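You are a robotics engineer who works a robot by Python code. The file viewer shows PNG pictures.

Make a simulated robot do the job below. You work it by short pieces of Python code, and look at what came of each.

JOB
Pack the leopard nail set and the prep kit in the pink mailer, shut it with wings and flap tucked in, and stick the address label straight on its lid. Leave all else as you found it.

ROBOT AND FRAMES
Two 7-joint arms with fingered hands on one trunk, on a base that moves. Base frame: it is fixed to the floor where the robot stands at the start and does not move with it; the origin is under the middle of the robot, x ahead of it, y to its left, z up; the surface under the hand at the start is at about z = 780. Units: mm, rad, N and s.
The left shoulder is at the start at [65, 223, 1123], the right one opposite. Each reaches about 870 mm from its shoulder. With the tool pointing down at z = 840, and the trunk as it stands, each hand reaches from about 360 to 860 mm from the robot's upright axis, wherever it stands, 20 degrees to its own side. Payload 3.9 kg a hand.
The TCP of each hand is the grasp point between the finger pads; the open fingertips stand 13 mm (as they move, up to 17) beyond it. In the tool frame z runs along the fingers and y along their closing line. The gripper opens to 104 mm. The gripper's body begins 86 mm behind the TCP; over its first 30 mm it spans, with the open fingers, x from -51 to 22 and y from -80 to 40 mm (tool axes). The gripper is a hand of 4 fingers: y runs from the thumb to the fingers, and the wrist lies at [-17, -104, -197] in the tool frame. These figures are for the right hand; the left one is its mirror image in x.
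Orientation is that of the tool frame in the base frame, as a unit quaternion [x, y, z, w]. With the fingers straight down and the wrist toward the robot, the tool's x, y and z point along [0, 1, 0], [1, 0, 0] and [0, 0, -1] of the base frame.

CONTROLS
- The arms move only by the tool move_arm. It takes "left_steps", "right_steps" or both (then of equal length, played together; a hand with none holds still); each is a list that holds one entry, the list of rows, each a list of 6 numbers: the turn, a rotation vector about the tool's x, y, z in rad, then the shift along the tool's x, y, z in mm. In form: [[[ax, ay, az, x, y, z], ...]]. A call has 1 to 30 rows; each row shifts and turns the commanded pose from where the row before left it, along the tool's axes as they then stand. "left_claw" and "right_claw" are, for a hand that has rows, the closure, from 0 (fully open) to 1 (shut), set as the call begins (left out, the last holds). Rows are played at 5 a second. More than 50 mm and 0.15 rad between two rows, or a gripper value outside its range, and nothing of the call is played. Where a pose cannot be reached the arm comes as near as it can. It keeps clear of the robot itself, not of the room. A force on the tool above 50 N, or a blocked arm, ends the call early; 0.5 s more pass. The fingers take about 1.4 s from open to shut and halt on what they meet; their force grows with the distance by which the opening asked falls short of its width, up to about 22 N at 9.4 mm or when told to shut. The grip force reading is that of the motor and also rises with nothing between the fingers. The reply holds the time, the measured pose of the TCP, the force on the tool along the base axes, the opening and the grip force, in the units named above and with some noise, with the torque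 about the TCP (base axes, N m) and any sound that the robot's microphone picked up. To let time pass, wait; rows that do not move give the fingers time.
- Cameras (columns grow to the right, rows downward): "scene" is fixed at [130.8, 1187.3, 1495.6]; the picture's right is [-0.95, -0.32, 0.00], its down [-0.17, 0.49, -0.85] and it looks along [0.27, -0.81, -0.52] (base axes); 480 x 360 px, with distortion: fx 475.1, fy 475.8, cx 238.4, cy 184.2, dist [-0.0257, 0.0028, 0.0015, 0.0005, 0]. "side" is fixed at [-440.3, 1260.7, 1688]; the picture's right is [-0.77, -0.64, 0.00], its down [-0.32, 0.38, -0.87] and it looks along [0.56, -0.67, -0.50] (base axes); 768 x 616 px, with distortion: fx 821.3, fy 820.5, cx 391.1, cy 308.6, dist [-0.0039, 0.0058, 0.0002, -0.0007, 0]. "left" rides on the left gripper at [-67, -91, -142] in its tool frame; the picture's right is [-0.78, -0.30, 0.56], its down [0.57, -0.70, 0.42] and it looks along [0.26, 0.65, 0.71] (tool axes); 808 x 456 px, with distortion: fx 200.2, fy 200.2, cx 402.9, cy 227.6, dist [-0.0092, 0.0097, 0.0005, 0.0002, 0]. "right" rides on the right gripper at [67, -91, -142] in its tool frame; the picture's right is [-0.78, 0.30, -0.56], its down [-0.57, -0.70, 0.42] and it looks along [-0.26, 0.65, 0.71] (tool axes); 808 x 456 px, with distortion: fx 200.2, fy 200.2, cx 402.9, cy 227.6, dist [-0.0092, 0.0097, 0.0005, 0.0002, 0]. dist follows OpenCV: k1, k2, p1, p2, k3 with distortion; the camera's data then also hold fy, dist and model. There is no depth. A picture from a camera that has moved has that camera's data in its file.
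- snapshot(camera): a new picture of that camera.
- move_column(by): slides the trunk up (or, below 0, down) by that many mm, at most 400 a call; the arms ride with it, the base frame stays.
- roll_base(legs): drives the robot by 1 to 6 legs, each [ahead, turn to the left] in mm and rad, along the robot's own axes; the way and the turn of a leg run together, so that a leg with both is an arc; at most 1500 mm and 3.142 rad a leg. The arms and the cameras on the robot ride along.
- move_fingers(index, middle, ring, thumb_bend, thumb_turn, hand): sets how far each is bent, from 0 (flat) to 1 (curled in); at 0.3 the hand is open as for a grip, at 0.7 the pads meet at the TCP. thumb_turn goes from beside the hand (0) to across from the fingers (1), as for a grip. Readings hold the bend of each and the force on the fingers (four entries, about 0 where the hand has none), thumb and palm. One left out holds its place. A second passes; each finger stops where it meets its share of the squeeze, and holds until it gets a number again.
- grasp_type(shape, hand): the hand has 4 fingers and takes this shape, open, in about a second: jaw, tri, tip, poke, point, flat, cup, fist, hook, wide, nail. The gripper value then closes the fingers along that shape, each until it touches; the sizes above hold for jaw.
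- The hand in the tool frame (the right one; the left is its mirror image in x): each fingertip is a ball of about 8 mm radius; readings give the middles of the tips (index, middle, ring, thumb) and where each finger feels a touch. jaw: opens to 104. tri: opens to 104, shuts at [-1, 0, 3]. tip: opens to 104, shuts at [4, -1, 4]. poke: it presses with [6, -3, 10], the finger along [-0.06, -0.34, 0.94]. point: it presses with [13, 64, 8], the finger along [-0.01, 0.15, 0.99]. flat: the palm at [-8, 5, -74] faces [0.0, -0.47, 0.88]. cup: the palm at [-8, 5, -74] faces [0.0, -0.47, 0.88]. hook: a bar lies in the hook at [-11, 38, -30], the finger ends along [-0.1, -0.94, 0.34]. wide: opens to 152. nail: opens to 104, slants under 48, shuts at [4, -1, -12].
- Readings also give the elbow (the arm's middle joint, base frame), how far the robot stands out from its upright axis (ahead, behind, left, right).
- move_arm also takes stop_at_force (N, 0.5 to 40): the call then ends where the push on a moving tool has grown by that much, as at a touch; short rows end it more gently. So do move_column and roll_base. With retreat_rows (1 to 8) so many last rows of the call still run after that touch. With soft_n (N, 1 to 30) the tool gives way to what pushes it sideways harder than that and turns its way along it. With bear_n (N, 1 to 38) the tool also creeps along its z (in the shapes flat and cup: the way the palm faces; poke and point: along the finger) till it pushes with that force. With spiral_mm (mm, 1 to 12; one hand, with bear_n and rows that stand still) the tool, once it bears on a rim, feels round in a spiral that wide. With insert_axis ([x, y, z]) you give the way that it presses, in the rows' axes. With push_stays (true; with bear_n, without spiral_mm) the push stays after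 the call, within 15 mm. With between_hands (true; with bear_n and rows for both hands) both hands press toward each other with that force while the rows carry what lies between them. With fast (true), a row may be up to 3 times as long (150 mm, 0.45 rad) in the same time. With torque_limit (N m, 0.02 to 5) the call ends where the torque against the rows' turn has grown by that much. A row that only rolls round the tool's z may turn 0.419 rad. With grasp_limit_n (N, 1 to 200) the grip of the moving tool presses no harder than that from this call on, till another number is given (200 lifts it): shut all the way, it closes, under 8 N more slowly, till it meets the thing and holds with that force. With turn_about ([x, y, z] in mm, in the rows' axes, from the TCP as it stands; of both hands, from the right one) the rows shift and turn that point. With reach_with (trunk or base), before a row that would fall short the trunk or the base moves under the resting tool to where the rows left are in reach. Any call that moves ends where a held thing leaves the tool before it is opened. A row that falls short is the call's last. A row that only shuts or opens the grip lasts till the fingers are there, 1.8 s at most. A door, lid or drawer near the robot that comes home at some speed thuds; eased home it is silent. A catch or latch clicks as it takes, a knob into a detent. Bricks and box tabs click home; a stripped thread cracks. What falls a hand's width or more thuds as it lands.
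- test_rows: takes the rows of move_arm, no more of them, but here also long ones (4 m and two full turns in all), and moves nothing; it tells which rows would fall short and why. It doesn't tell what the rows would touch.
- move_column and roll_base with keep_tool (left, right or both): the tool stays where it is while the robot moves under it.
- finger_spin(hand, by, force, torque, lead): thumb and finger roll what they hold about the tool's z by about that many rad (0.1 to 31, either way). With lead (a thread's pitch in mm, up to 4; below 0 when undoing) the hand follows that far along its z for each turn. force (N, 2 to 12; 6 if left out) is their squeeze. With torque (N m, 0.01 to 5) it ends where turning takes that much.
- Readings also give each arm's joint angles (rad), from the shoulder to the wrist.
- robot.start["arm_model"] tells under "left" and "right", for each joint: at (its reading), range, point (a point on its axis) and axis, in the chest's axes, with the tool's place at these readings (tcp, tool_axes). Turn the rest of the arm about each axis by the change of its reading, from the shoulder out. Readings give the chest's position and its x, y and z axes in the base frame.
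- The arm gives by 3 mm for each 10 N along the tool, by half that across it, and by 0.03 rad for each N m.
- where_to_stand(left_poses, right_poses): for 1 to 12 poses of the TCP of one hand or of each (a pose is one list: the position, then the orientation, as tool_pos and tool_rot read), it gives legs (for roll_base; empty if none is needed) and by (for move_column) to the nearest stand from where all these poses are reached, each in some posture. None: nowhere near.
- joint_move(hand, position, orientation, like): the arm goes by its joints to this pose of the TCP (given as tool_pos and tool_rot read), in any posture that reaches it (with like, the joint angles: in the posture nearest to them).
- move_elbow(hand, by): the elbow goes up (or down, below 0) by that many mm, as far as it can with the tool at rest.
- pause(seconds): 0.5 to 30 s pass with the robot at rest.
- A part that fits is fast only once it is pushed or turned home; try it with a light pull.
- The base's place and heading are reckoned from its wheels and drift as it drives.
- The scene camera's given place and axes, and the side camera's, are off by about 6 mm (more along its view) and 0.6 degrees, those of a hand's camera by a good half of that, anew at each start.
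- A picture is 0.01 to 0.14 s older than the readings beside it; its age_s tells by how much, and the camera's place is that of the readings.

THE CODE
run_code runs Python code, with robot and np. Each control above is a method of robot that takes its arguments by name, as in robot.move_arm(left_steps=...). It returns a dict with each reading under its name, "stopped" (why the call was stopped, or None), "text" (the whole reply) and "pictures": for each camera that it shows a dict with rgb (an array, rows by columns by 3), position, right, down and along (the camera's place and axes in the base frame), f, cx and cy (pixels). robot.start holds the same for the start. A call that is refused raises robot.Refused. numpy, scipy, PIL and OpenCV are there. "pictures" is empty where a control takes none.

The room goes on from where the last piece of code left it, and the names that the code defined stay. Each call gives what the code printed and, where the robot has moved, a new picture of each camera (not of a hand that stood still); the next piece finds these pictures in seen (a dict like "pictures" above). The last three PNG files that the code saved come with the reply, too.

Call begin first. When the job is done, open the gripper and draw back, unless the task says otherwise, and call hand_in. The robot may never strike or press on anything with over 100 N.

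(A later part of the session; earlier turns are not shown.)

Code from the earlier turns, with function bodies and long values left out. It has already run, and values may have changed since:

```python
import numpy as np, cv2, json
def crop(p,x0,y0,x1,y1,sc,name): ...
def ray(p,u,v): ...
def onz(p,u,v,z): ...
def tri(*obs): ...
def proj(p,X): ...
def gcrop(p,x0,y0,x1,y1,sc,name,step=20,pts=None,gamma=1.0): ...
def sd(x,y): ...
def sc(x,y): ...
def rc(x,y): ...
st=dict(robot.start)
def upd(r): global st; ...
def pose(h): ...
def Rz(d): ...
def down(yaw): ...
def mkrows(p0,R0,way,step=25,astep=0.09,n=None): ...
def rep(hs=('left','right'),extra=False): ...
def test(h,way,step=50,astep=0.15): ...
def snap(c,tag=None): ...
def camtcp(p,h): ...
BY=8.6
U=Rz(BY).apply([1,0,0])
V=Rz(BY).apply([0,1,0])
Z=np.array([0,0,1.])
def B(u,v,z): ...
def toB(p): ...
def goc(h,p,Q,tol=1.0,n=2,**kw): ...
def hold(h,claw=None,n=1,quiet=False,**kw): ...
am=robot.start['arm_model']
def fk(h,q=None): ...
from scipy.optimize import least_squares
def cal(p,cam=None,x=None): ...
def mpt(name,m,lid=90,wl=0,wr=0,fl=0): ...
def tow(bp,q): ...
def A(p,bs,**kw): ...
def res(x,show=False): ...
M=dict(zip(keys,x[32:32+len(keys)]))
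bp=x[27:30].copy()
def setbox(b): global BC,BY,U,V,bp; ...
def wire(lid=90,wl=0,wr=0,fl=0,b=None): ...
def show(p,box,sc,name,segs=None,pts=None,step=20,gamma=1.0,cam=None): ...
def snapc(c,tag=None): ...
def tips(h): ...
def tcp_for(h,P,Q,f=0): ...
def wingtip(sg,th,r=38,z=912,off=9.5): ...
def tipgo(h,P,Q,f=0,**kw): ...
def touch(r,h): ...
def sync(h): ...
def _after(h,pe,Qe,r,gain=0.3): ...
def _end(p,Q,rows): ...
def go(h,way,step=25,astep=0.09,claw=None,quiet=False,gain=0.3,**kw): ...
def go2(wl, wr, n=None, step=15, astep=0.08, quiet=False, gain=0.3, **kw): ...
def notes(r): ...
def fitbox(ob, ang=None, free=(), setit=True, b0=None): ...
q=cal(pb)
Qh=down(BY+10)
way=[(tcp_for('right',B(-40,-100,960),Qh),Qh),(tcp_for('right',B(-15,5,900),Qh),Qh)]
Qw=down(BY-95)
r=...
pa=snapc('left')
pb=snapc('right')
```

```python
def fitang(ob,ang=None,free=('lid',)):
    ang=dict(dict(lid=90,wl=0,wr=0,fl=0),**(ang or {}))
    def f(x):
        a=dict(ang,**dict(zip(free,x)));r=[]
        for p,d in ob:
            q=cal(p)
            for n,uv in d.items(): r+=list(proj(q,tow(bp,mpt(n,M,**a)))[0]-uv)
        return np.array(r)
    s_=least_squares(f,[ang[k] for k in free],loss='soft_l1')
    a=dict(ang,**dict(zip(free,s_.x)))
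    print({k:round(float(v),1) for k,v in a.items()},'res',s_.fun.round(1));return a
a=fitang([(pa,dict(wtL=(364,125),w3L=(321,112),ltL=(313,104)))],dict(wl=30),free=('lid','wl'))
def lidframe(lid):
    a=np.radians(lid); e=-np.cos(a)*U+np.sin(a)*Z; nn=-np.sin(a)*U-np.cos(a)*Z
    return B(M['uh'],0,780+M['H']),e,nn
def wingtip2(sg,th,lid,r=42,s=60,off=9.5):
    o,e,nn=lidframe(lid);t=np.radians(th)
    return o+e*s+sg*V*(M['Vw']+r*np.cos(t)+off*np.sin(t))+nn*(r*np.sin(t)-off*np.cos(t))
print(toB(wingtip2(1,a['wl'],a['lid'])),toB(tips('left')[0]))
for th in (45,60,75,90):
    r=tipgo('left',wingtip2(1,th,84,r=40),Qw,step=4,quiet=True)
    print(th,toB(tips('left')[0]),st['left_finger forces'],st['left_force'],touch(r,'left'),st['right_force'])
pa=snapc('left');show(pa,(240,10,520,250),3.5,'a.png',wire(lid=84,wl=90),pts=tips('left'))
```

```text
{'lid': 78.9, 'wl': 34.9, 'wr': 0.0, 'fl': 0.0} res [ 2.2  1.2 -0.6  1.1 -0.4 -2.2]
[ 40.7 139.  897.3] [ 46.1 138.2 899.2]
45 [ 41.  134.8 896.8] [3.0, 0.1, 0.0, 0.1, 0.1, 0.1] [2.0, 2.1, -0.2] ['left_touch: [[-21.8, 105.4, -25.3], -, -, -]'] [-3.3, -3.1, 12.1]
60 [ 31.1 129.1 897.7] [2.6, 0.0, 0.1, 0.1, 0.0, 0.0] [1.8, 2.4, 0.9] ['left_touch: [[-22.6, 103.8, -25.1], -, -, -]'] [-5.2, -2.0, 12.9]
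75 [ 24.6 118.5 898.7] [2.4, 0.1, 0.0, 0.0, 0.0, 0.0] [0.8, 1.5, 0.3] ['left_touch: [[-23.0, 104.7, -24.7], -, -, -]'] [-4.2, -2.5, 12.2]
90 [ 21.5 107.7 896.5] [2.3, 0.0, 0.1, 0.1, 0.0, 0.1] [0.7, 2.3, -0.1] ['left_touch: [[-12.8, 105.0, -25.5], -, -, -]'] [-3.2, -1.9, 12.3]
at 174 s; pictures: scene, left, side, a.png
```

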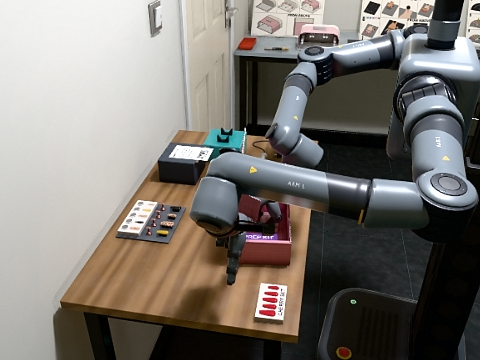

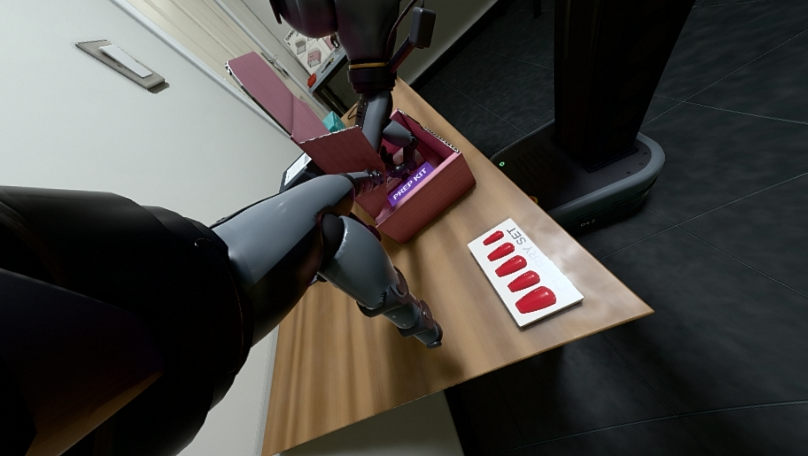

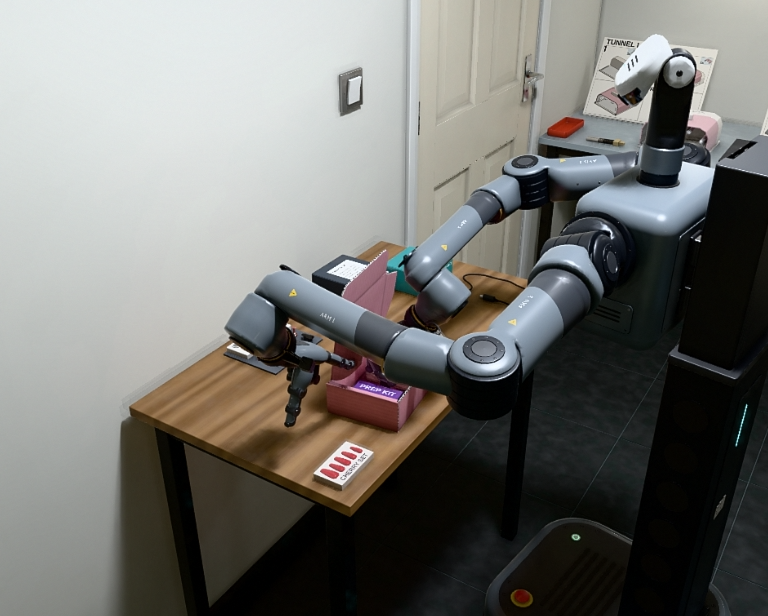

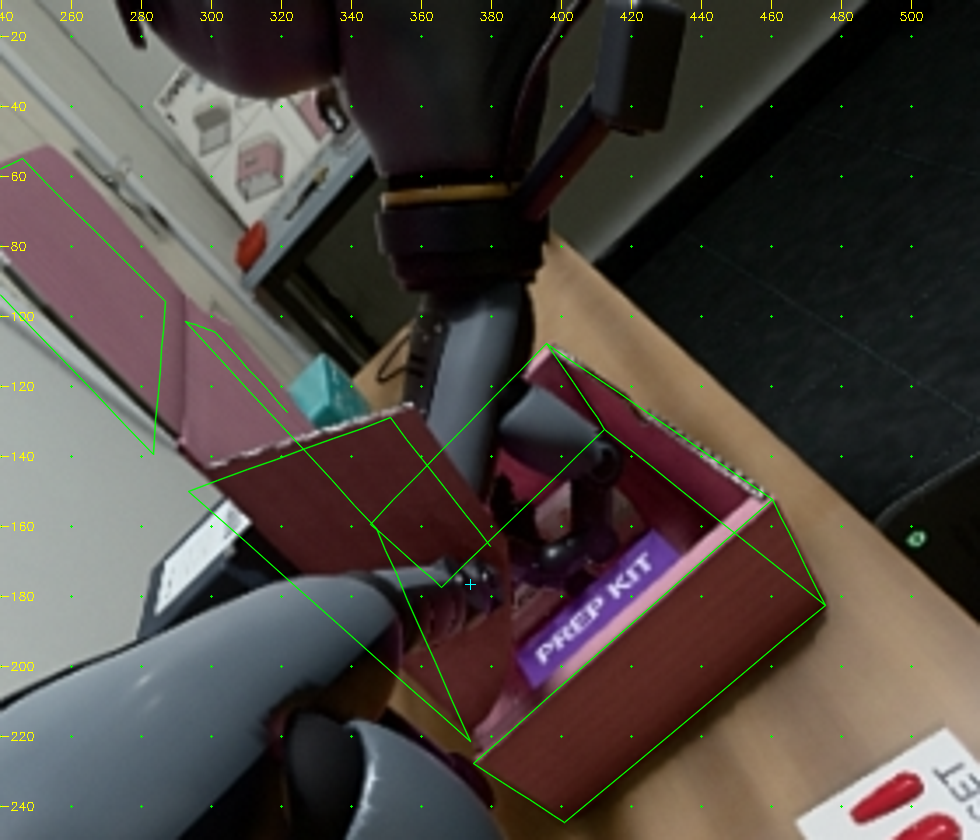

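```python
for th in (100,112,125):
    r=tipgo('left',wingtip2(1,th,82,r=40),Qw,step=4,quiet=True)
    print(th,toB(tips('left')[0]),st['left_finger forces'],st['left_force'],touch(r,'left'),st['right_force'])
pa=snapc('left');show(pa,(200,10,520,250),3,'a.png',wire(lid=82,wl=125),pts=tips('left'))
t=tips('left')[0]
r=tipgo('left',[wingtip2(1,100,82,r=40),B(20,150,900)],Qw,step=5)
pa2=snapc('left');show(pa2,(240,10,520,250),3.5,'b.png',step=10)
```

```text
100 [ 20.  100.9 894.3] [2.0, 0.0, 0.1, 0.1, 0.0, 0.0] [-1.1, 2.4, 0.3] ['left_touch: [[-13.1, 104.8, -23.7], -, -, -]'] [-3.2, -1.3, 11.5]
112 [ 19.5  93.6 895.3] [1.9, 0.0, 0.0, 0.1, 0.0, 0.0] [-0.7, 2.1, 0.2] ['left_touch: [[-12.7, 105.2, -24.8], -, -, -]'] [-3.0, -3.2, 13.2]
125 [ 21.4  82.2 896.5] [0.7, 0.0, 0.1, 0.0, 0.1, 0.1] [-1.1, 0.1, 0.1] ['left_touch: [[-6.9, 76.6, -37.9], -, -, -]'] [-2.2, -2.3, 14.7]
   > right_still pressing with: 9
   > right_touch: [[10.4, -8.4, 7.4], -, -, -]
left pos [365.5 526.9 876.6] z [-0.  0. -1.] y [ 0.19 -0.98 -0.  ] F [0.5, 0.5, -0.4] w 145.8 g 0.0 ff [0.0, 0.0, 0.1, 0.1, 0.0, 0.1]
at 182 s; pictures: scene, right, left, side, a.png, b.png
```

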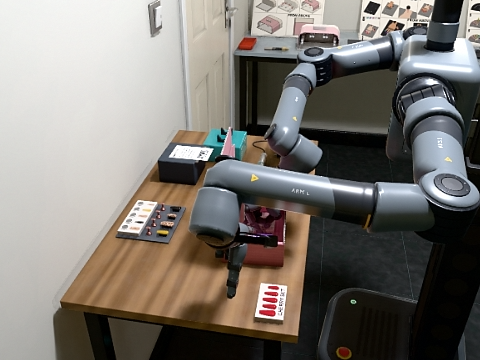

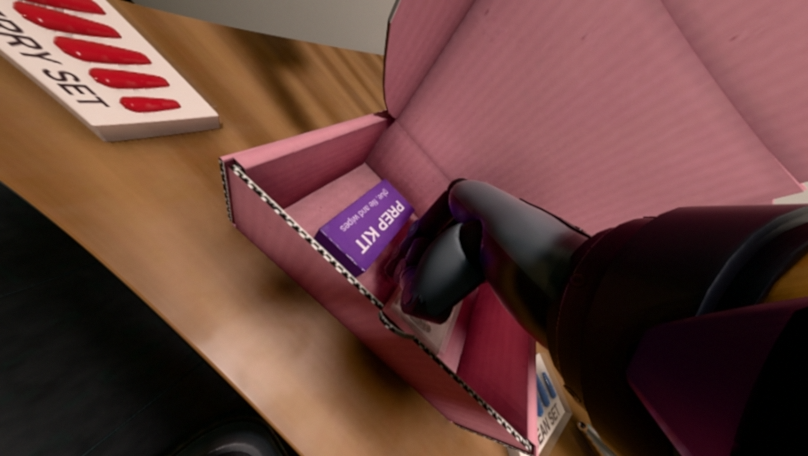

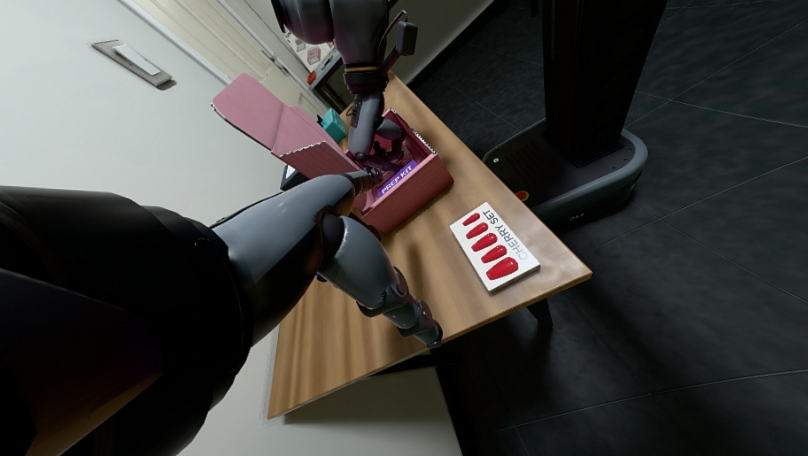

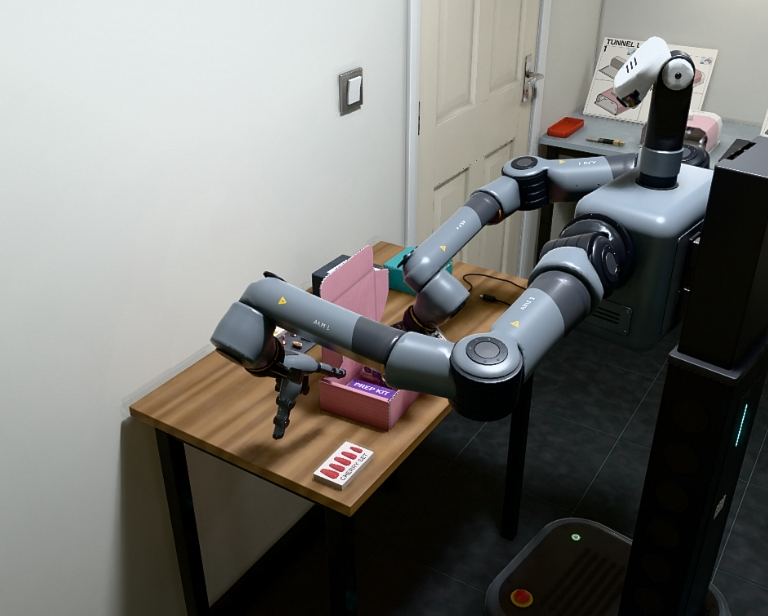

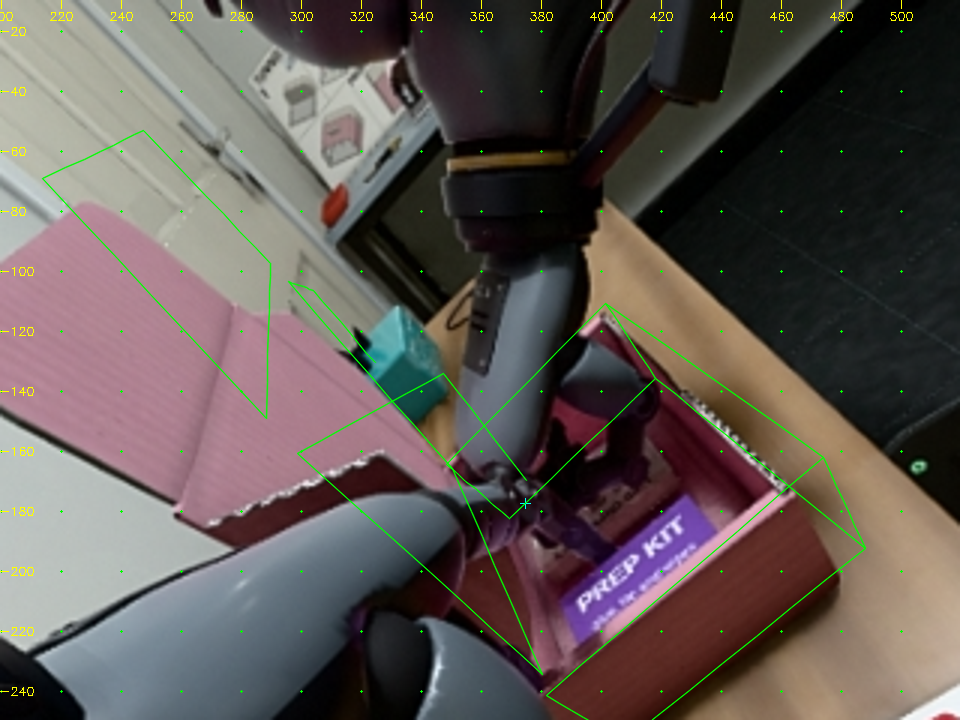

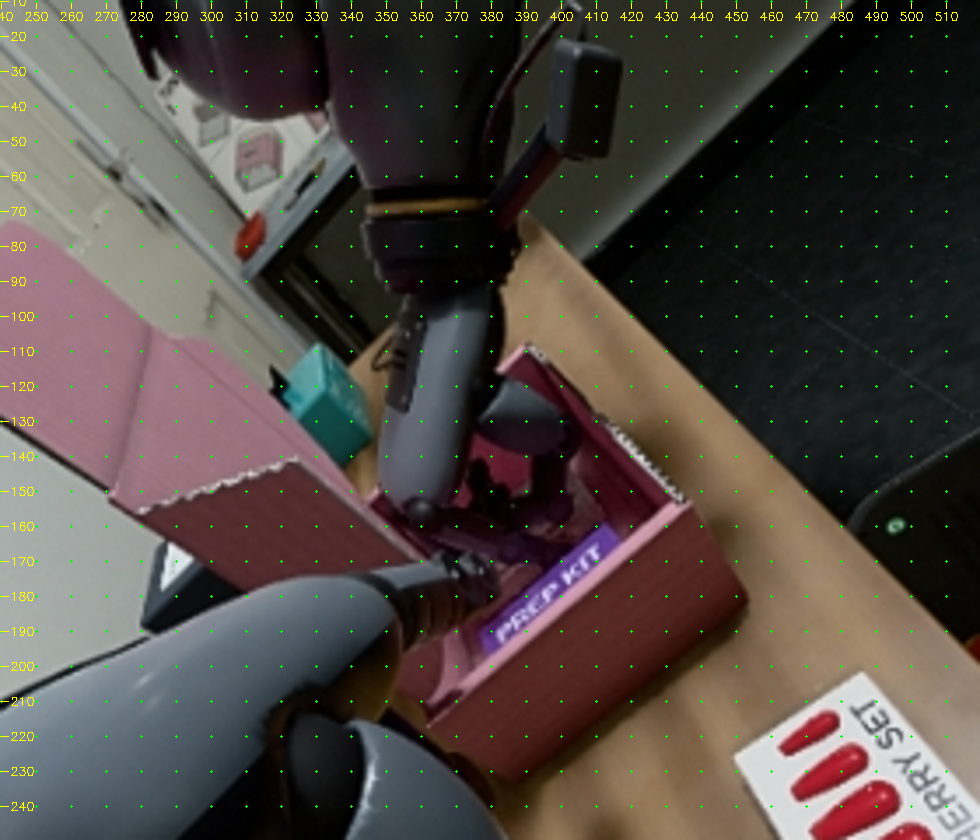

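```python
pb=snapc('right')
a=fitbox([(pa2,dict(FR=(390,107.5),FL=(437.5,153.5),FbL=(453.5,181),BL=(362,217),wtL=(325,141),w3L=(280,156),ltL=(273,149),ltR=(283,103))),(pb,dict(FL=(219,157),BL=(385,112),FbL=(229,223),FR=(534,452)))],dict(wl=85),free=('lid','wl'))
show(pa2,(200,10,520,250),3,'a.png',wire(**a))
show(pb,(150,0,600,456),2,'b.png',wire(**a))
rep(extra=True)
```

```text
box [400.5 286.7  13.3] {'lid': 87.8, 'wl': 80.0, 'wr': 0.0, 'fl': 0.0} res 3.5 1.7
left pos [365.5 526.9 876.6] z [-0.  0. -1.] y [ 0.19 -0.98 -0.  ] F [0.5, 0.5, -0.4] w 145.8 g 0.0 ff [0.0, 0.0, 0.1, 0.1, 0.0, 0.1]
   tips [[-17.6, 97.2, -25.6], [10.6, -7.1, -56.5], [29.0, -10.1, -61.0], [0.2, -60.1, 1.2]] bend [0.0, 1.0, 1.0, 0.3, 0.98] q [-0.445, 1.391, 0.503, 1.651, 2.084, -1.606, -1.477] elbow [33.2, 509.1, 1084.0]
right pos [392.1 286.1 790.6] z [-0.  0. -1.] y [ 0.9   0.43 -0.  ] F [1.6, 1.5, 8.3] w 0.0 g 0.1 ff [8.4, 0.0, 0.0, 0.1, 0.0, 0.0]
   tips [[5.9, -9.1, -1.0], [-11.2, -3.1, -45.5], [-29.9, -7.4, -54.3], [7.2, -4.8, -40.2]] bend [0.75, 0.93, 0.95, 1.0, 1.0] q [1.531, -0.049, -1.473, 1.304, -2.307, 1.183, -1.744] elbow [350.8, -98.9, 1092.5]
at 182 s; pictures: a.png, b.png
```

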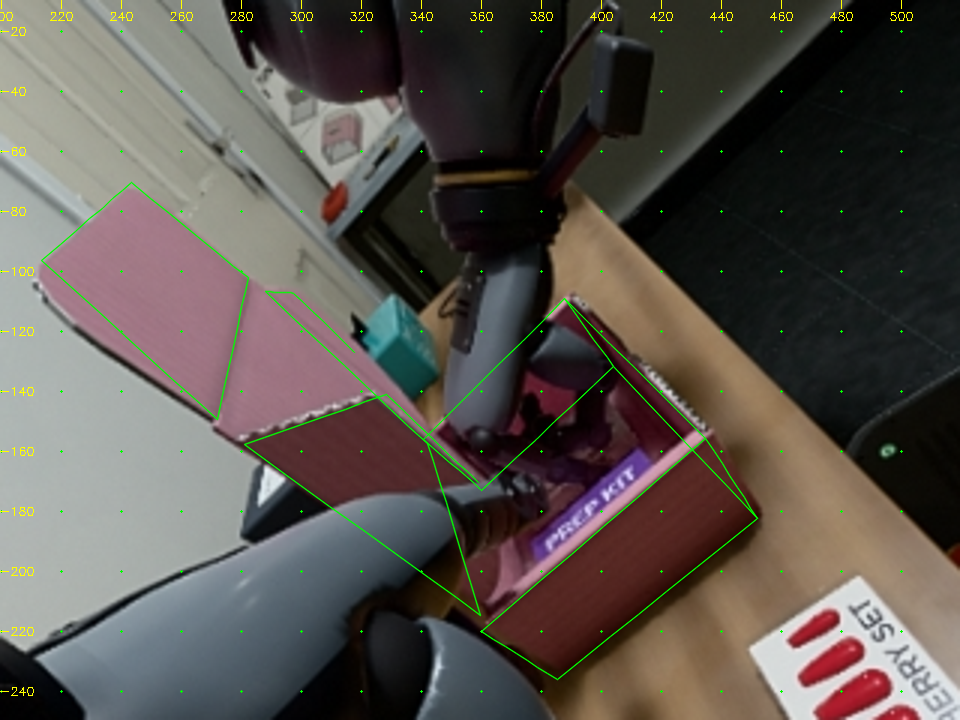

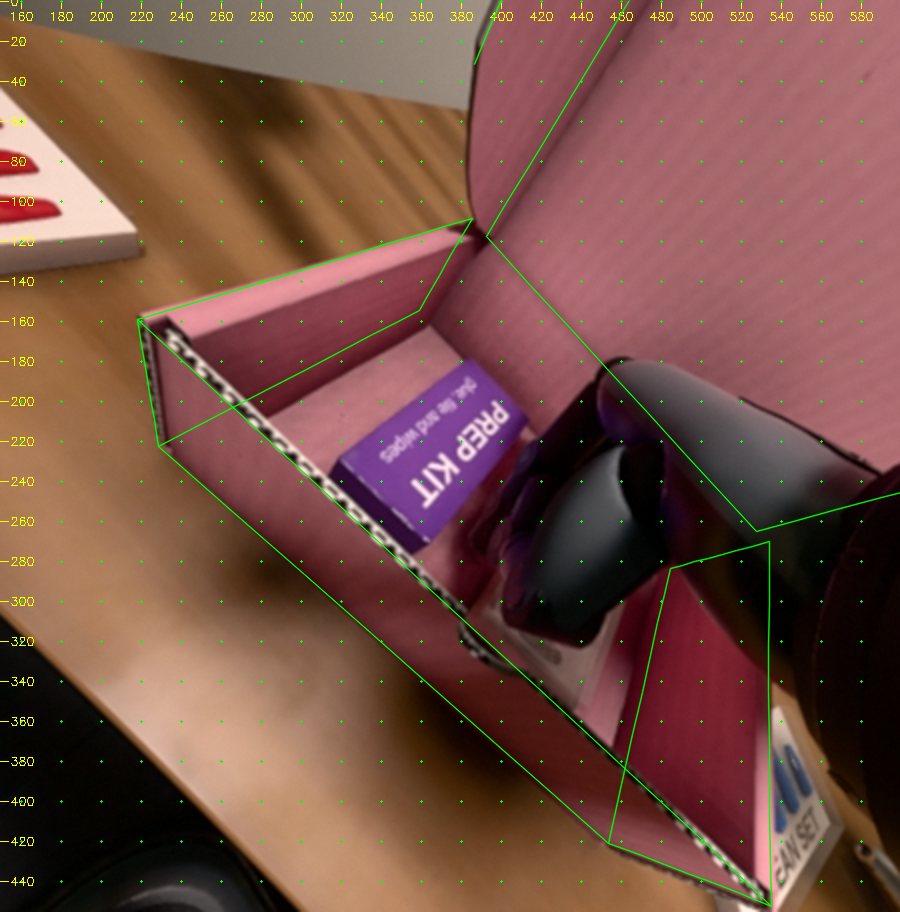

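```python
Qw=down(BY-78)
tipgo('left',[wingtip2(1,80,88,r=34,s=72,off=30)],Qw,step=8,quiet=True)
for th in (80,95,110,120,128):
    r=tipgo('left',wingtip2(1,th,90,r=34,s=72),Qw,step=3,quiet=True)
    print(th,toB(tips('left')[0]),st['left_finger forces'],st['left_force'],touch(r,'left'),st['right_force'])
pa=snapc('left');show(pa,(200,10,520,250),3,'a.png',wire(lid=90,wl=128),pts=tips('left'))
r=tipgo('left',[wingtip2(1,100,90,r=34,s=72),B(20,150,915)],Qw,step=5)
pa2=snapc('left');show(pa2,(200,10,520,250),3.5,'b.png',step=10)
```

```text
80 [ 36.9 113.7 914.1] [0.7, 0.0, 0.1, 0.1, 0.1, 0.1] [-0.2, 0.9, -0.6] ['left_touch: [[-21.1, 106.0, -27.6], -, -, -]'] [2.2, 0.5, 9.0]
95 [ 34.2 105.5 912.7] [1.3, 0.1, 0.0, 0.1, 0.0, 0.1] [-0.2, 1.2, 0.3] ['left_touch: [[-22.3, 105.1, -27.2], -, -, -]'] [2.6, -0.1, 8.6]
110 [ 34.5 100.1 914.1] [2.3, 0.1, 0.0, 0.0, 0.0, 0.0] [0.2, 2.5, 0.3] ['left_touch: [[-13.1, 104.8, -25.3], -, -, -]'] [2.0, 0.6, 8.8]
120 [ 32.7  91.6 912. ] [2.6, 0.0, 0.0, 0.1, 0.0, 0.1] [0.1, 1.1, -0.4] ['left_touch: [[-12.6, 105.2, -25.1], -, -, -]'] [2.5, 0.2, 9.3]
128 [ 34.5  84.7 915.9] [2.2, 0.1, 0.0, 0.1, 0.1, 0.0] [-0.3, 1.3, 0.8] ['left_touch: [[-12.6, 106.1, -27.9], -, -, -]'] [2.5, 0.3, 7.7]
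   > right_still pressing with: 9
   > right_touch: [[10.6, -9.0, 7.9], -, -, -]
left pos [360.1 531.3 889.1] z [ 0. -0. -1.] y [ 0.43 -0.9   0.  ] F [0.3, -0.1, -0.2] w 143.5 g 0.1 ff [0.1, 0.0, 0.0, 0.0, 0.1, 0.0]
at 193 s; pictures: scene, left, side, a.png, b.png
```

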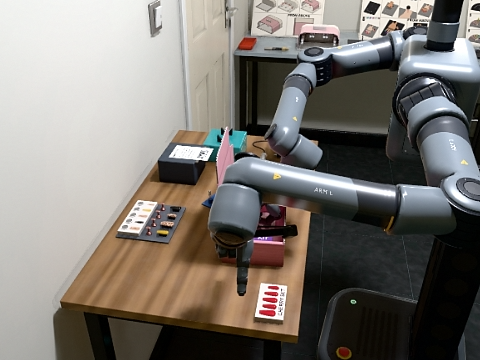

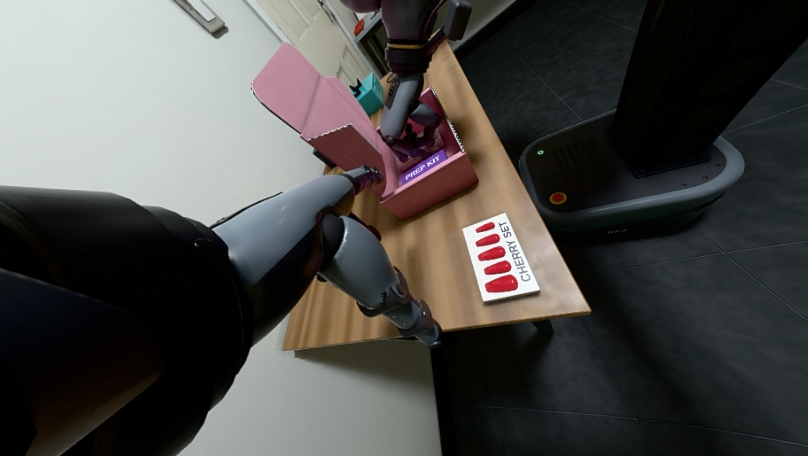

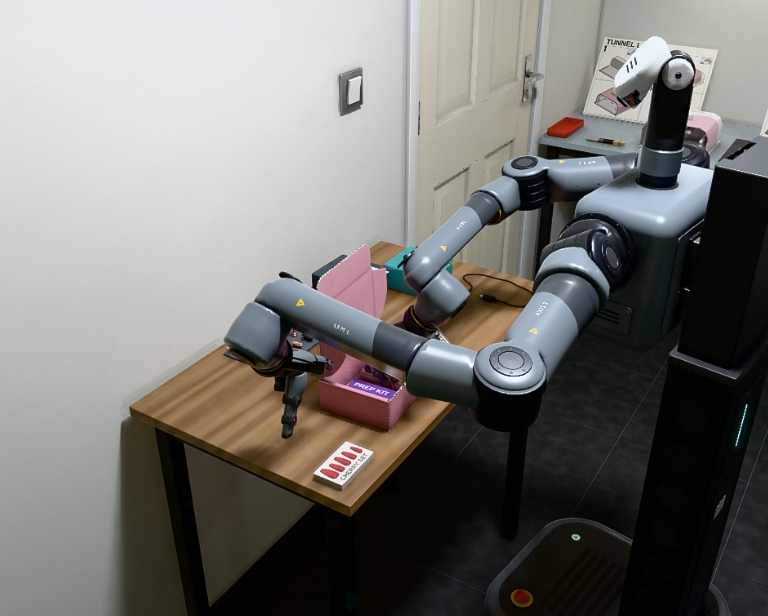

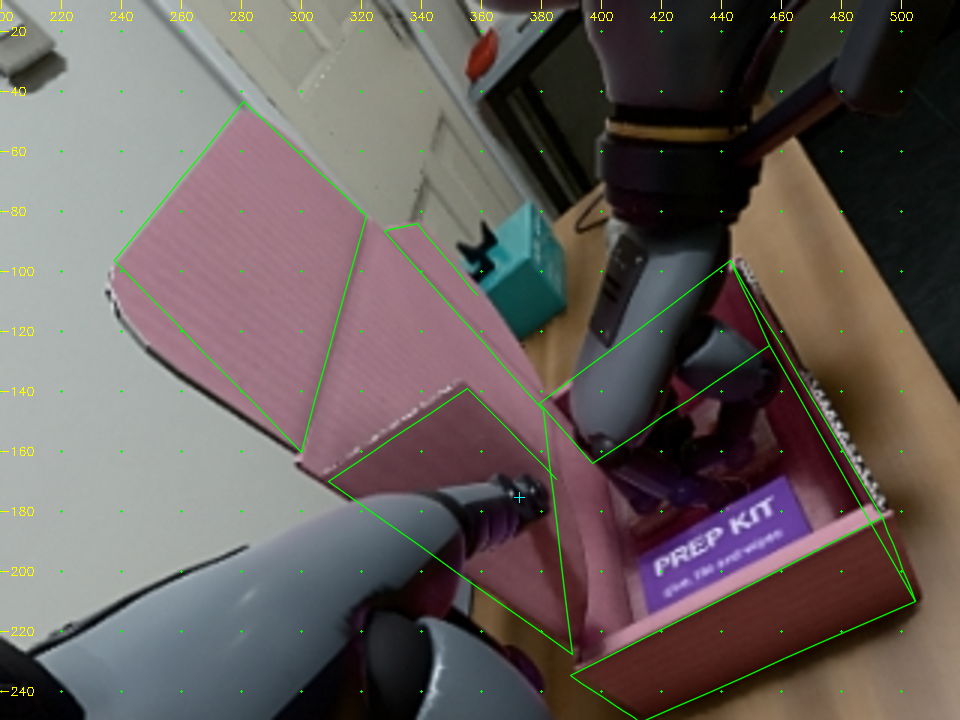

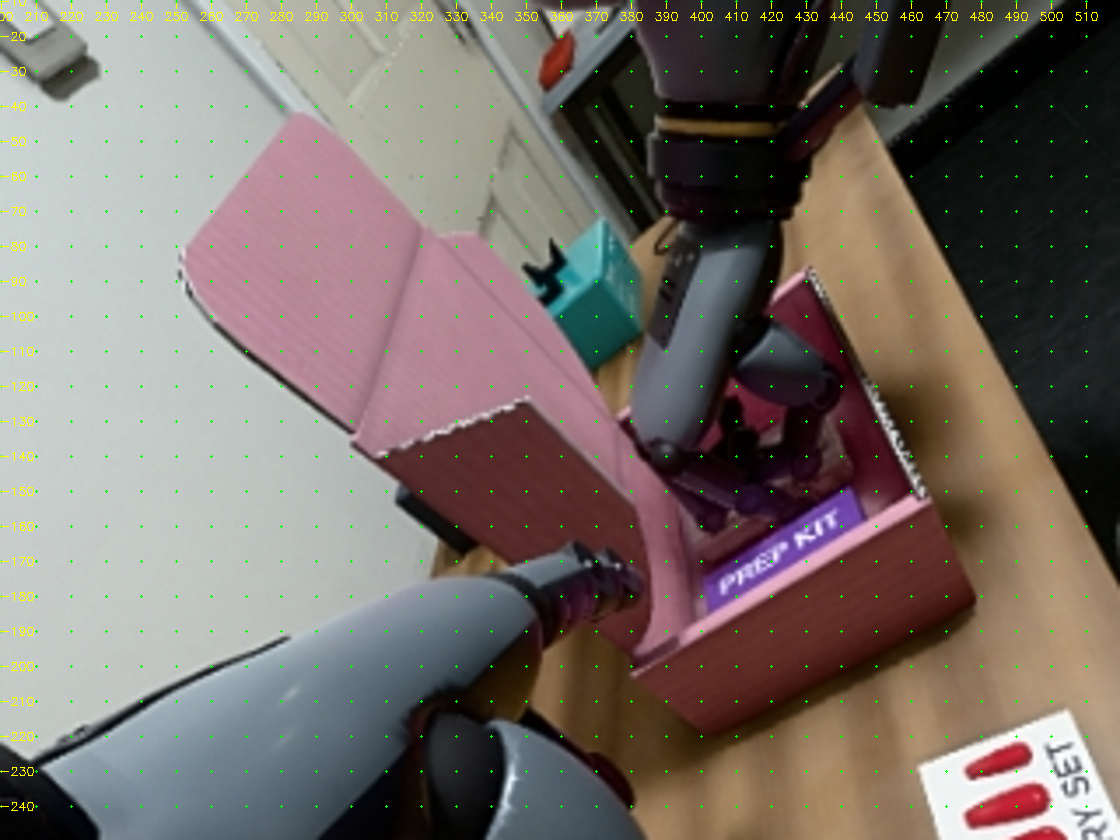

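```python
sync('right')
p,Q=pose('right')
r=go('right',[(p+[0,0,15]+3*U,Q)],step=3,quiet=True)
r=go('right',[(p+[0,0,110]+3*U,Q),(tcp_for('right',B(-50,-60,950),Q),Q)],step=20)
pb=snapc('right');pa=snapc('left')
show(pb,(160,20,560,400),3,'b.png',step=10)
```

```text
right pos [369.1 212.4 949.5] z [-0.    0.01 -1.  ] y [0.9  0.43 0.  ] F [0.4, -0.3, -0.2] w 0.0 g 0.0 ff [0.0, 0.0, 0.0, 0.0, 0.0, 0.0]
at 197 s; pictures: scene, right, side, b.png
```

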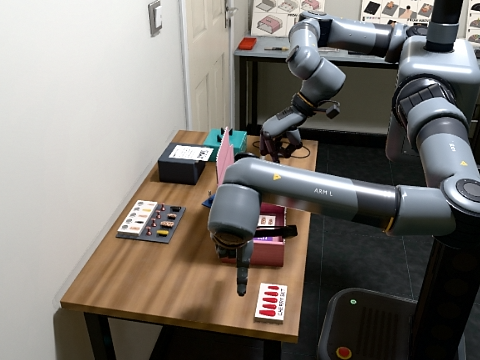

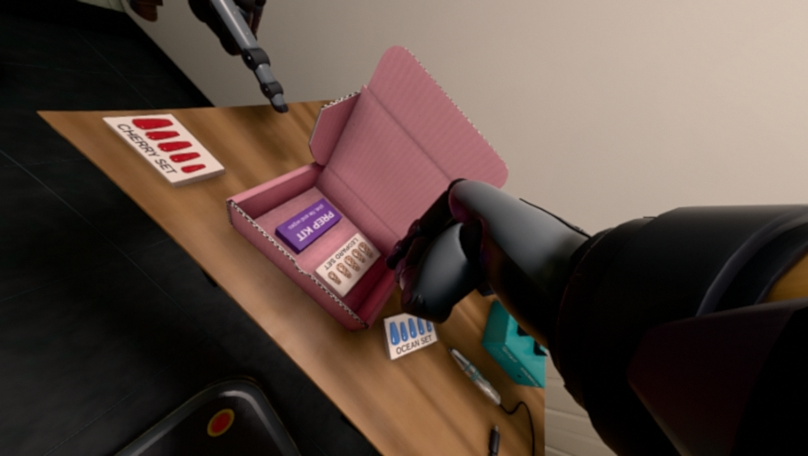

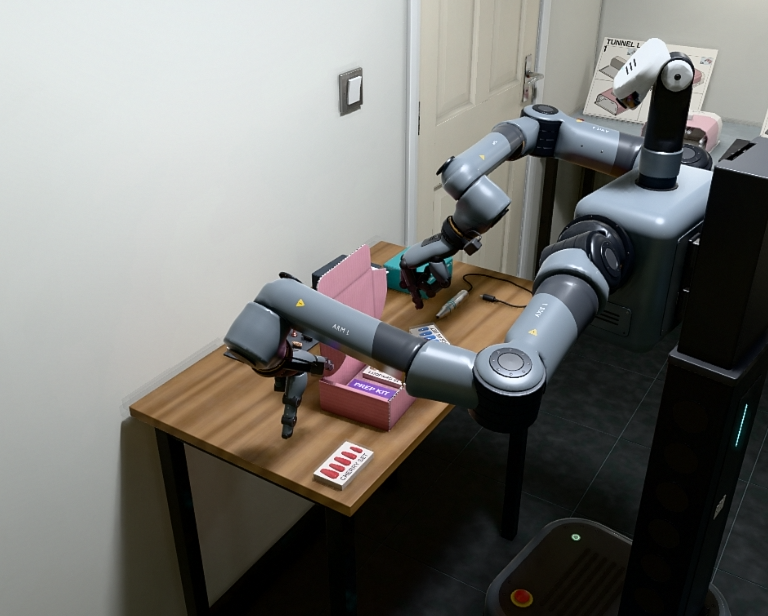

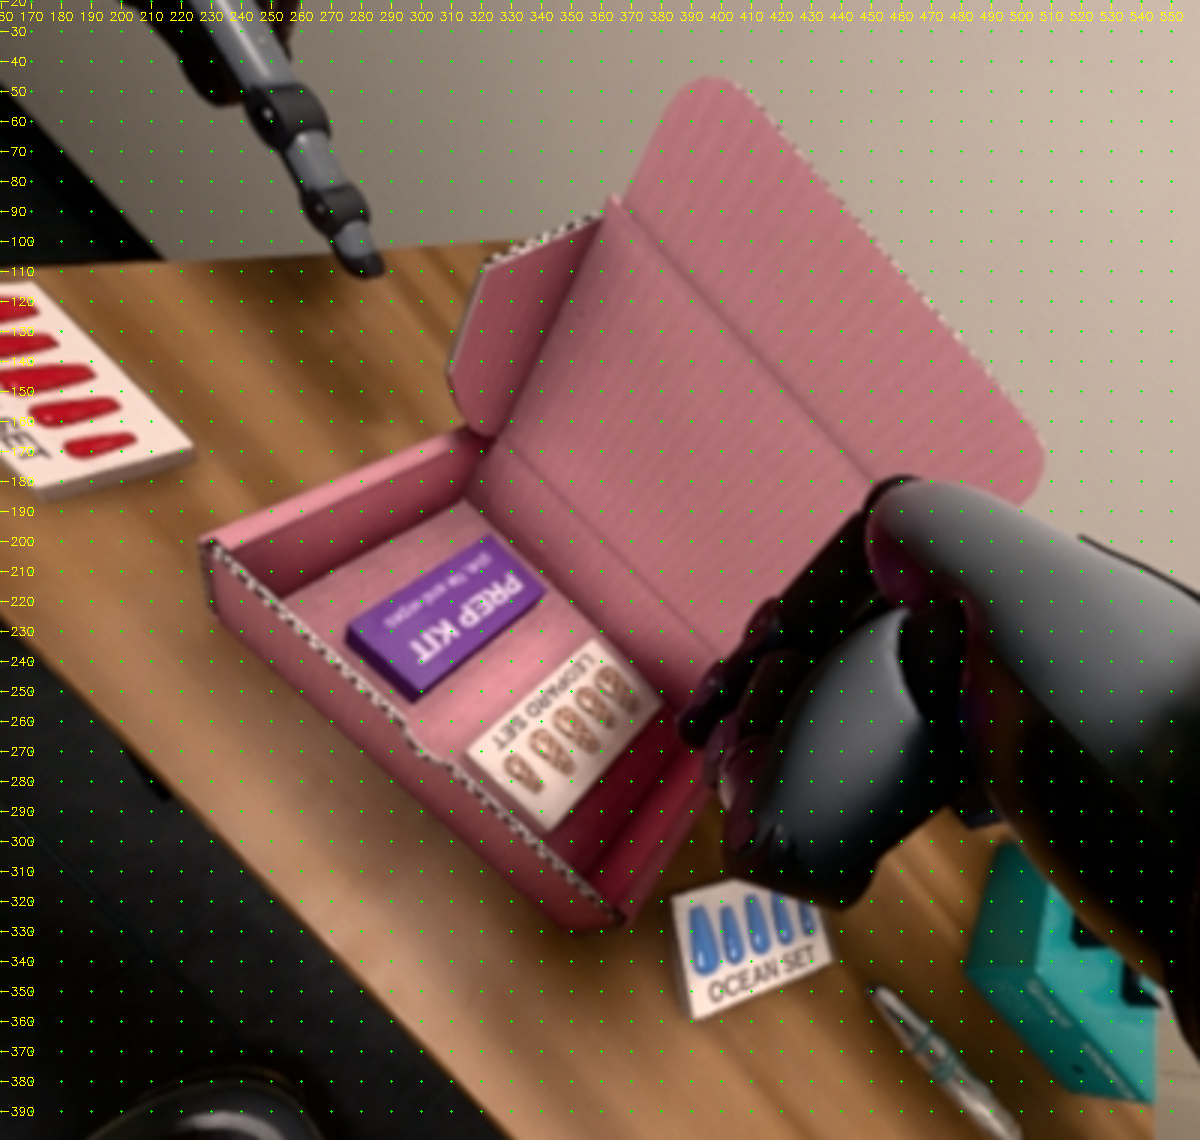

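```python
a=fitbox([(pa,dict(FR=(430.5,86),FL=(465,152.5),FbL=(478,180),BL=(380,202),BbL=(402,219.5),wtL=(350,123.5),w3L=(307,139.5),ltL=(301,134),ltR=(321,74))),(pb,dict(FL=(226,199),FbL=(229.5,221),FR=(368.5,327),FbR=(351,332),wtL=(321,108),w3L=(359,91),w2L=(309.5,145),ltL=(366,87)))],dict(wl=95),free=('lid','wl'))
q=cal(pb)
print('kit',toB(onz(q,296,249,800)),toB(onz(q,342,214,800)),'leo',toB(onz(q,315,270.5,792)),toB(onz(q,358,232,792)),'ocean',onz(q,383.5,318.5,790),onz(q,391,359.5,790))
# right hand out to the right side
Qr=down(BY+95)
w1=(B(-40,-230,980),down(BY+40));w2=(B(60,-290,940),Qr)
test('right',[w1,w2,(B(95,-240,880),Qr),(B(40,-180,880),Qr)])
```

```text
box [398.6 284.5  12.7] {'lid': 92.6, 'wl': 89.8, 'wr': 0.0, 'fl': 0.0} res 3.0 1.0
kit [-44.1  28.3 800. ] [ 51.1  28.1 800. ] leo [-45.2 -10.8 792. ] [ 53.2 -12.6 792. ] ocean [402.06898146 143.6418323  790.        ] [375.70190973  93.69646237 790.        ]
right hand would fall short: row 2, 3, 4 (row 2: joint 7 at its end (1 is at the shoulder); short by 97.0 mm and 0.75 rad; another posture of the arm reaches the last pose; with reach_with the robot looks for a place from which the rows are in reach)
right fingertips at the last pose, as now bent (base frame): [[469.0, 114.0, 878.0], [487.0, 117.0, 926.0], [507.0, 119.0, 935.0], [470.0, 112.0, 921.0]]
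at 197 s; pictures: scene, side
```

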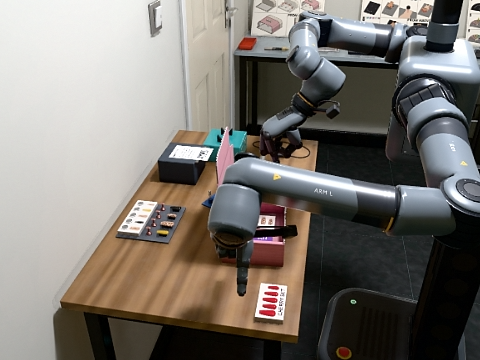

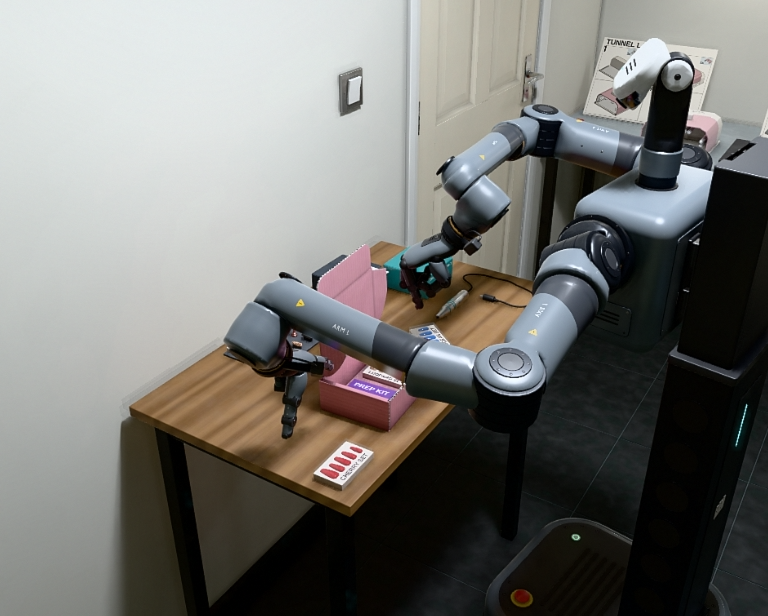

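```python
def ik(h,P,Q,q0,wq=0.02):
    lo,hi=np.array(am[h]['range']).T;Tm=Q.as_matrix().T
    def f(q):
        pts,ax,tcp,T=fk(h,q)
        return np.r_[(tcp-P)/10,(T-Tm).ravel()*10,(q-q0)*wq]
    s_=least_squares(f,np.clip(q0,lo+1e-3,hi-1e-3),bounds=(lo,hi))
    return s_.x,np.abs(s_.fun[:12]).max()
def iks(h,P,Q,n=25):
    lo,hi=np.array(am[h]['range']).T;rng=np.random.default_rng(0);out=[]
    for i in range(n):
        q,e=ik(h,P,Q,lo+(hi-lo)*rng.uniform(.15,.85,7))
        if e<0.05: out.append((np.minimum(q-lo,hi-q).min(),q,fk(h,q)[0][3]))
    out.sort(key=lambda x:-x[0])
    for m_,q,el in out[:10]: print(round(m_,2),q.round(2),el.round(0))
    return out
print(st['right_joint angles'])
o=iks('right',B(80,-240,880),Qr)
print();o2=iks('right',B(0,0,900),down(BY+10),15)
```

```text
[1.703, 0.309, -1.244, 1.756, -2.073, 1.428, -1.751]
0.85 [ 1.57  0.66 -1.72  1.27 -0.64  0.95  1.78] [ 371. -291. 1156.]
0.76 [ 1.63  0.66 -1.81  1.28 -0.55  0.92  1.73] [ 371. -286. 1170.]
0.75 [ 1.64  0.66 -1.82  1.29 -0.54  0.92  1.73] [ 371. -286. 1172.]
0.57 [ 1.01  0.44 -0.77  1.58  1.52 -1.44 -0.76] [ 344. -281. 1004.]
0.54 [ 1.02  0.39 -0.72  1.17 -1.62  1.47  2.01] [ 345. -267. 1002.]
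0.52 [ 1.01  0.38 -0.7   1.17 -1.64  1.48  2.01] [ 344. -265.  999.]
0.48 [ 0.95  0.36 -0.68  1.57  1.42 -1.53 -0.77] [ 335. -266.  983.]
0.46 [ 0.97  0.32 -0.6   1.17 -1.74  1.54  2.  ] [ 339. -255.  986.]
0.4 [ 0.9   0.28 -0.6   1.57  1.33 -1.61 -0.79] [ 327. -249.  966.]
0.38 [ 1.88  0.6  -2.19  1.37 -0.06  0.81  1.46] [ 364. -254. 1230.]

0.48 [ 1.8   0.08 -1.56  1.71  1.   -1.28  1.77] [ 359. -111. 1174.]
0.47 [ 1.73  0.07 -1.52  1.7   0.95 -1.33  1.74] [ 361. -114. 1156.]
0.46 [ 1.87  0.05 -1.45  1.36 -1.97  1.21 -1.72] [ 350.  -97. 1194.]
0.45 [ 1.78  0.05 -1.38  1.37 -2.06  1.28 -1.75] [ 355. -103. 1172.]
0.44 [ 2.14  0.04 -1.69  1.34 -1.68  0.98 -1.65] [ 319.  -75. 1254.]
0.43 [ 2.36  0.03 -1.88  1.73  1.38 -0.79  1.99] [ 281.  -59. 1299.]
0.42 [ 1.61  0.02 -1.24  1.38 -2.24  1.4  -1.83] [ 360. -110. 1127.]
0.39 [ 2.36 -0.01 -1.88  1.34 -1.4   0.79 -1.66] [ 280.  -51. 1292.]
0.32 [ 2.56 -0.08 -2.07  1.36 -1.07  0.59 -1.75] [ 234.  -25. 1315.]
0.0 [ 0.75 -0.4  -1.05  1.5  -0.05 -1.73  0.96] [235. -67. 930.]
at 197 s; pictures: none, as the robot has not moved
```

```python
r=go('right',[((380,120,1060),down(20)),((470,-200,1100),down(20))],step=35)
Pt=np.array([480,-170,1090.]);Qt=down(60)
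q,e=ik('right',Pt,Qt,np.array([1.5,0.8,-1.1,1.7,1.4,-1.2,0.3]));print(q.round(2),e)
try:
    r=upd(robot.joint_move(hand='right',position=list(Pt),orientation=list(Qt.as_quat()),like=[float(x) for x in q]));notes(r);sync('right');rep(['right'],True)
except robot.Refused as ex: print('refused',ex)
```

```text
right pos [ 466.1 -199.5 1100.1] z [ 0. -0. -1.] y [0.94 0.34 0.  ] F [0.9, -0.2, -0.8] w 0.0 g 0.1 ff [0.0, 0.0, 0.0, 0.0, 0.0, 0.1]
[ 1.35  1.66 -0.87  2.2   2.1  -1.1  -0.12] 3.519074380413725e-05
right pos [ 480.8 -168.4 1091.6] z [ 0.  0. -1.] y [0.5  0.87 0.  ] F [0.0, -0.3, -0.4] w 0.0 g 0.0 ff [0.1, 0.0, 0.0, 0.0, 0.1, 0.0]
   tips [[6.6, -0.5, 3.2], [-10.5, -3.2, -45.9], [-29.9, -7.4, -54.3], [6.8, -2.7, -40.3]] bend [0.71, 0.93, 0.95, 1.0, 1.0] q [1.276, 1.655, -0.787, 2.201, 2.094, -1.122, -0.122] elbow [175.0, -485.9, 1211.8]
at 205 s; pictures: scene, right, side
```

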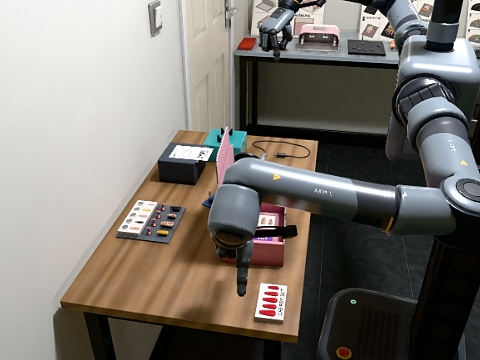

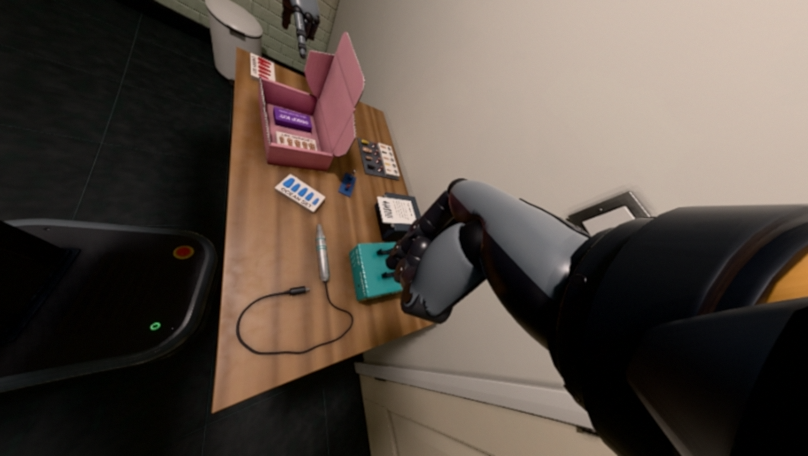

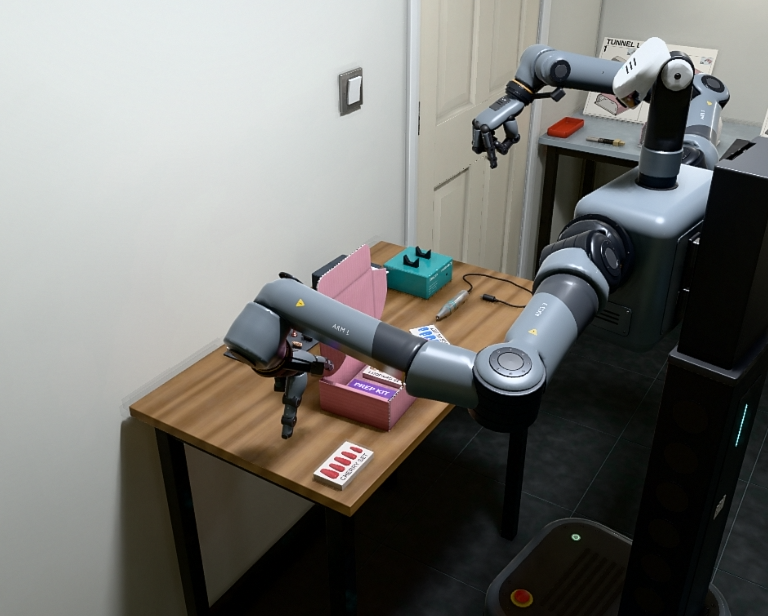

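```python
r=tipgo('left',[B(0,210,930)],Qw,step=15,quiet=True)
r=upd(robot.grasp_type(shape='jaw',hand='right'));r=upd(robot.grasp_type(shape='jaw',hand='left'))
hold('right',0.0,n=3,grasp_limit_n=200,quiet=True)
r=upd(robot.move_fingers(index=0.0,middle=1,ring=1,hand='right'))
r=upd(robot.grasp_type(shape='poke',hand='left'))
r=upd(robot.move_column(by=130));notes(r)
r=upd(robot.pause(seconds=4))
sync('left');sync('right');rep(extra=True);print(st['chest position'])
Ql=down(BY-10)
test('left',[(B(-40,200,1000),Ql),(B(-40,20,960),Ql),(B(-5,12,795),Ql)])
Qr=down(BY+95)
test('right',[(tcp_for('right',B(92,-220,1000),Qr),Qr)]+[(tcp_for('right',wingtip2(-1,t,88),Qr),Qr) for t in (-20,45,90)]+[(tcp_for('right',wingtip2(-1,135,88),down(BY+75)),down(BY+75))])
```

```text
left pos [ 326.2  582.6 1035.3] z [ 0. -0. -1.] y [ 0.43 -0.9   0.  ] F [0.4, -0.2, 0.0] w 0.0 g 0.0 ff [0.1, 0.0, 0.0, 0.0, 0.0, 0.0]
   tips [[-5.7, -13.1, -2.8], [11.3, -3.3, -45.7], [29.4, -7.2, -53.6], [-18.1, -1.0, -34.5]] bend [0.76, 0.93, 0.95, 1.0, 0.84] q [-0.632, 1.312, 0.78, 1.606, 2.059, -1.634, -1.367] elbow [-2.5, 500.8, 1216.8]
right pos [ 481.3 -168.4 1219.5] z [ 0. -0. -1.] y [0.5  0.87 0.  ] F [-0.3, 0.2, -0.7] w 144.1 g 0.1 ff [0.1, 0.0, 0.2, 0.0, 0.1, 0.1]
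   tips [[16.8, 95.6, -24.7], [-10.9, -7.0, -56.2], [-29.6, -10.2, -61.6], [-0.2, -60.7, 0.7]] bend [0.0, 1.0, 1.0, 0.3, 0.97] q [1.302, 1.66, -0.819, 2.203, 2.098, -1.114, -0.126] elbow [175.2, -489.1, 1345.5]
[-0.8, -0.7, 1249.3]
left hand would fall short: row 2, 3 (row 2: joint 4, 6 at its end (1 is at the shoulder); short by 150.0 mm and 0.0 rad; another posture of the arm reaches the last pose; with reach_with the robot looks for a place from which the rows are in reach)
left fingertips at the last pose, as now bent (base frame): [[375.0, 288.0, 797.0], [384.0, 306.0, 840.0], [380.0, 324.0, 849.0], [388.0, 277.0, 829.0]]
every row is in reach
right fingertips at the last pose, as now bent (base frame): [[444.0, 216.0, 901.0], [467.0, 112.0, 932.0], [486.0, 108.0, 937.0], [454.0, 59.0, 875.0]]
at 218 s; pictures: scene, right, left, side
```

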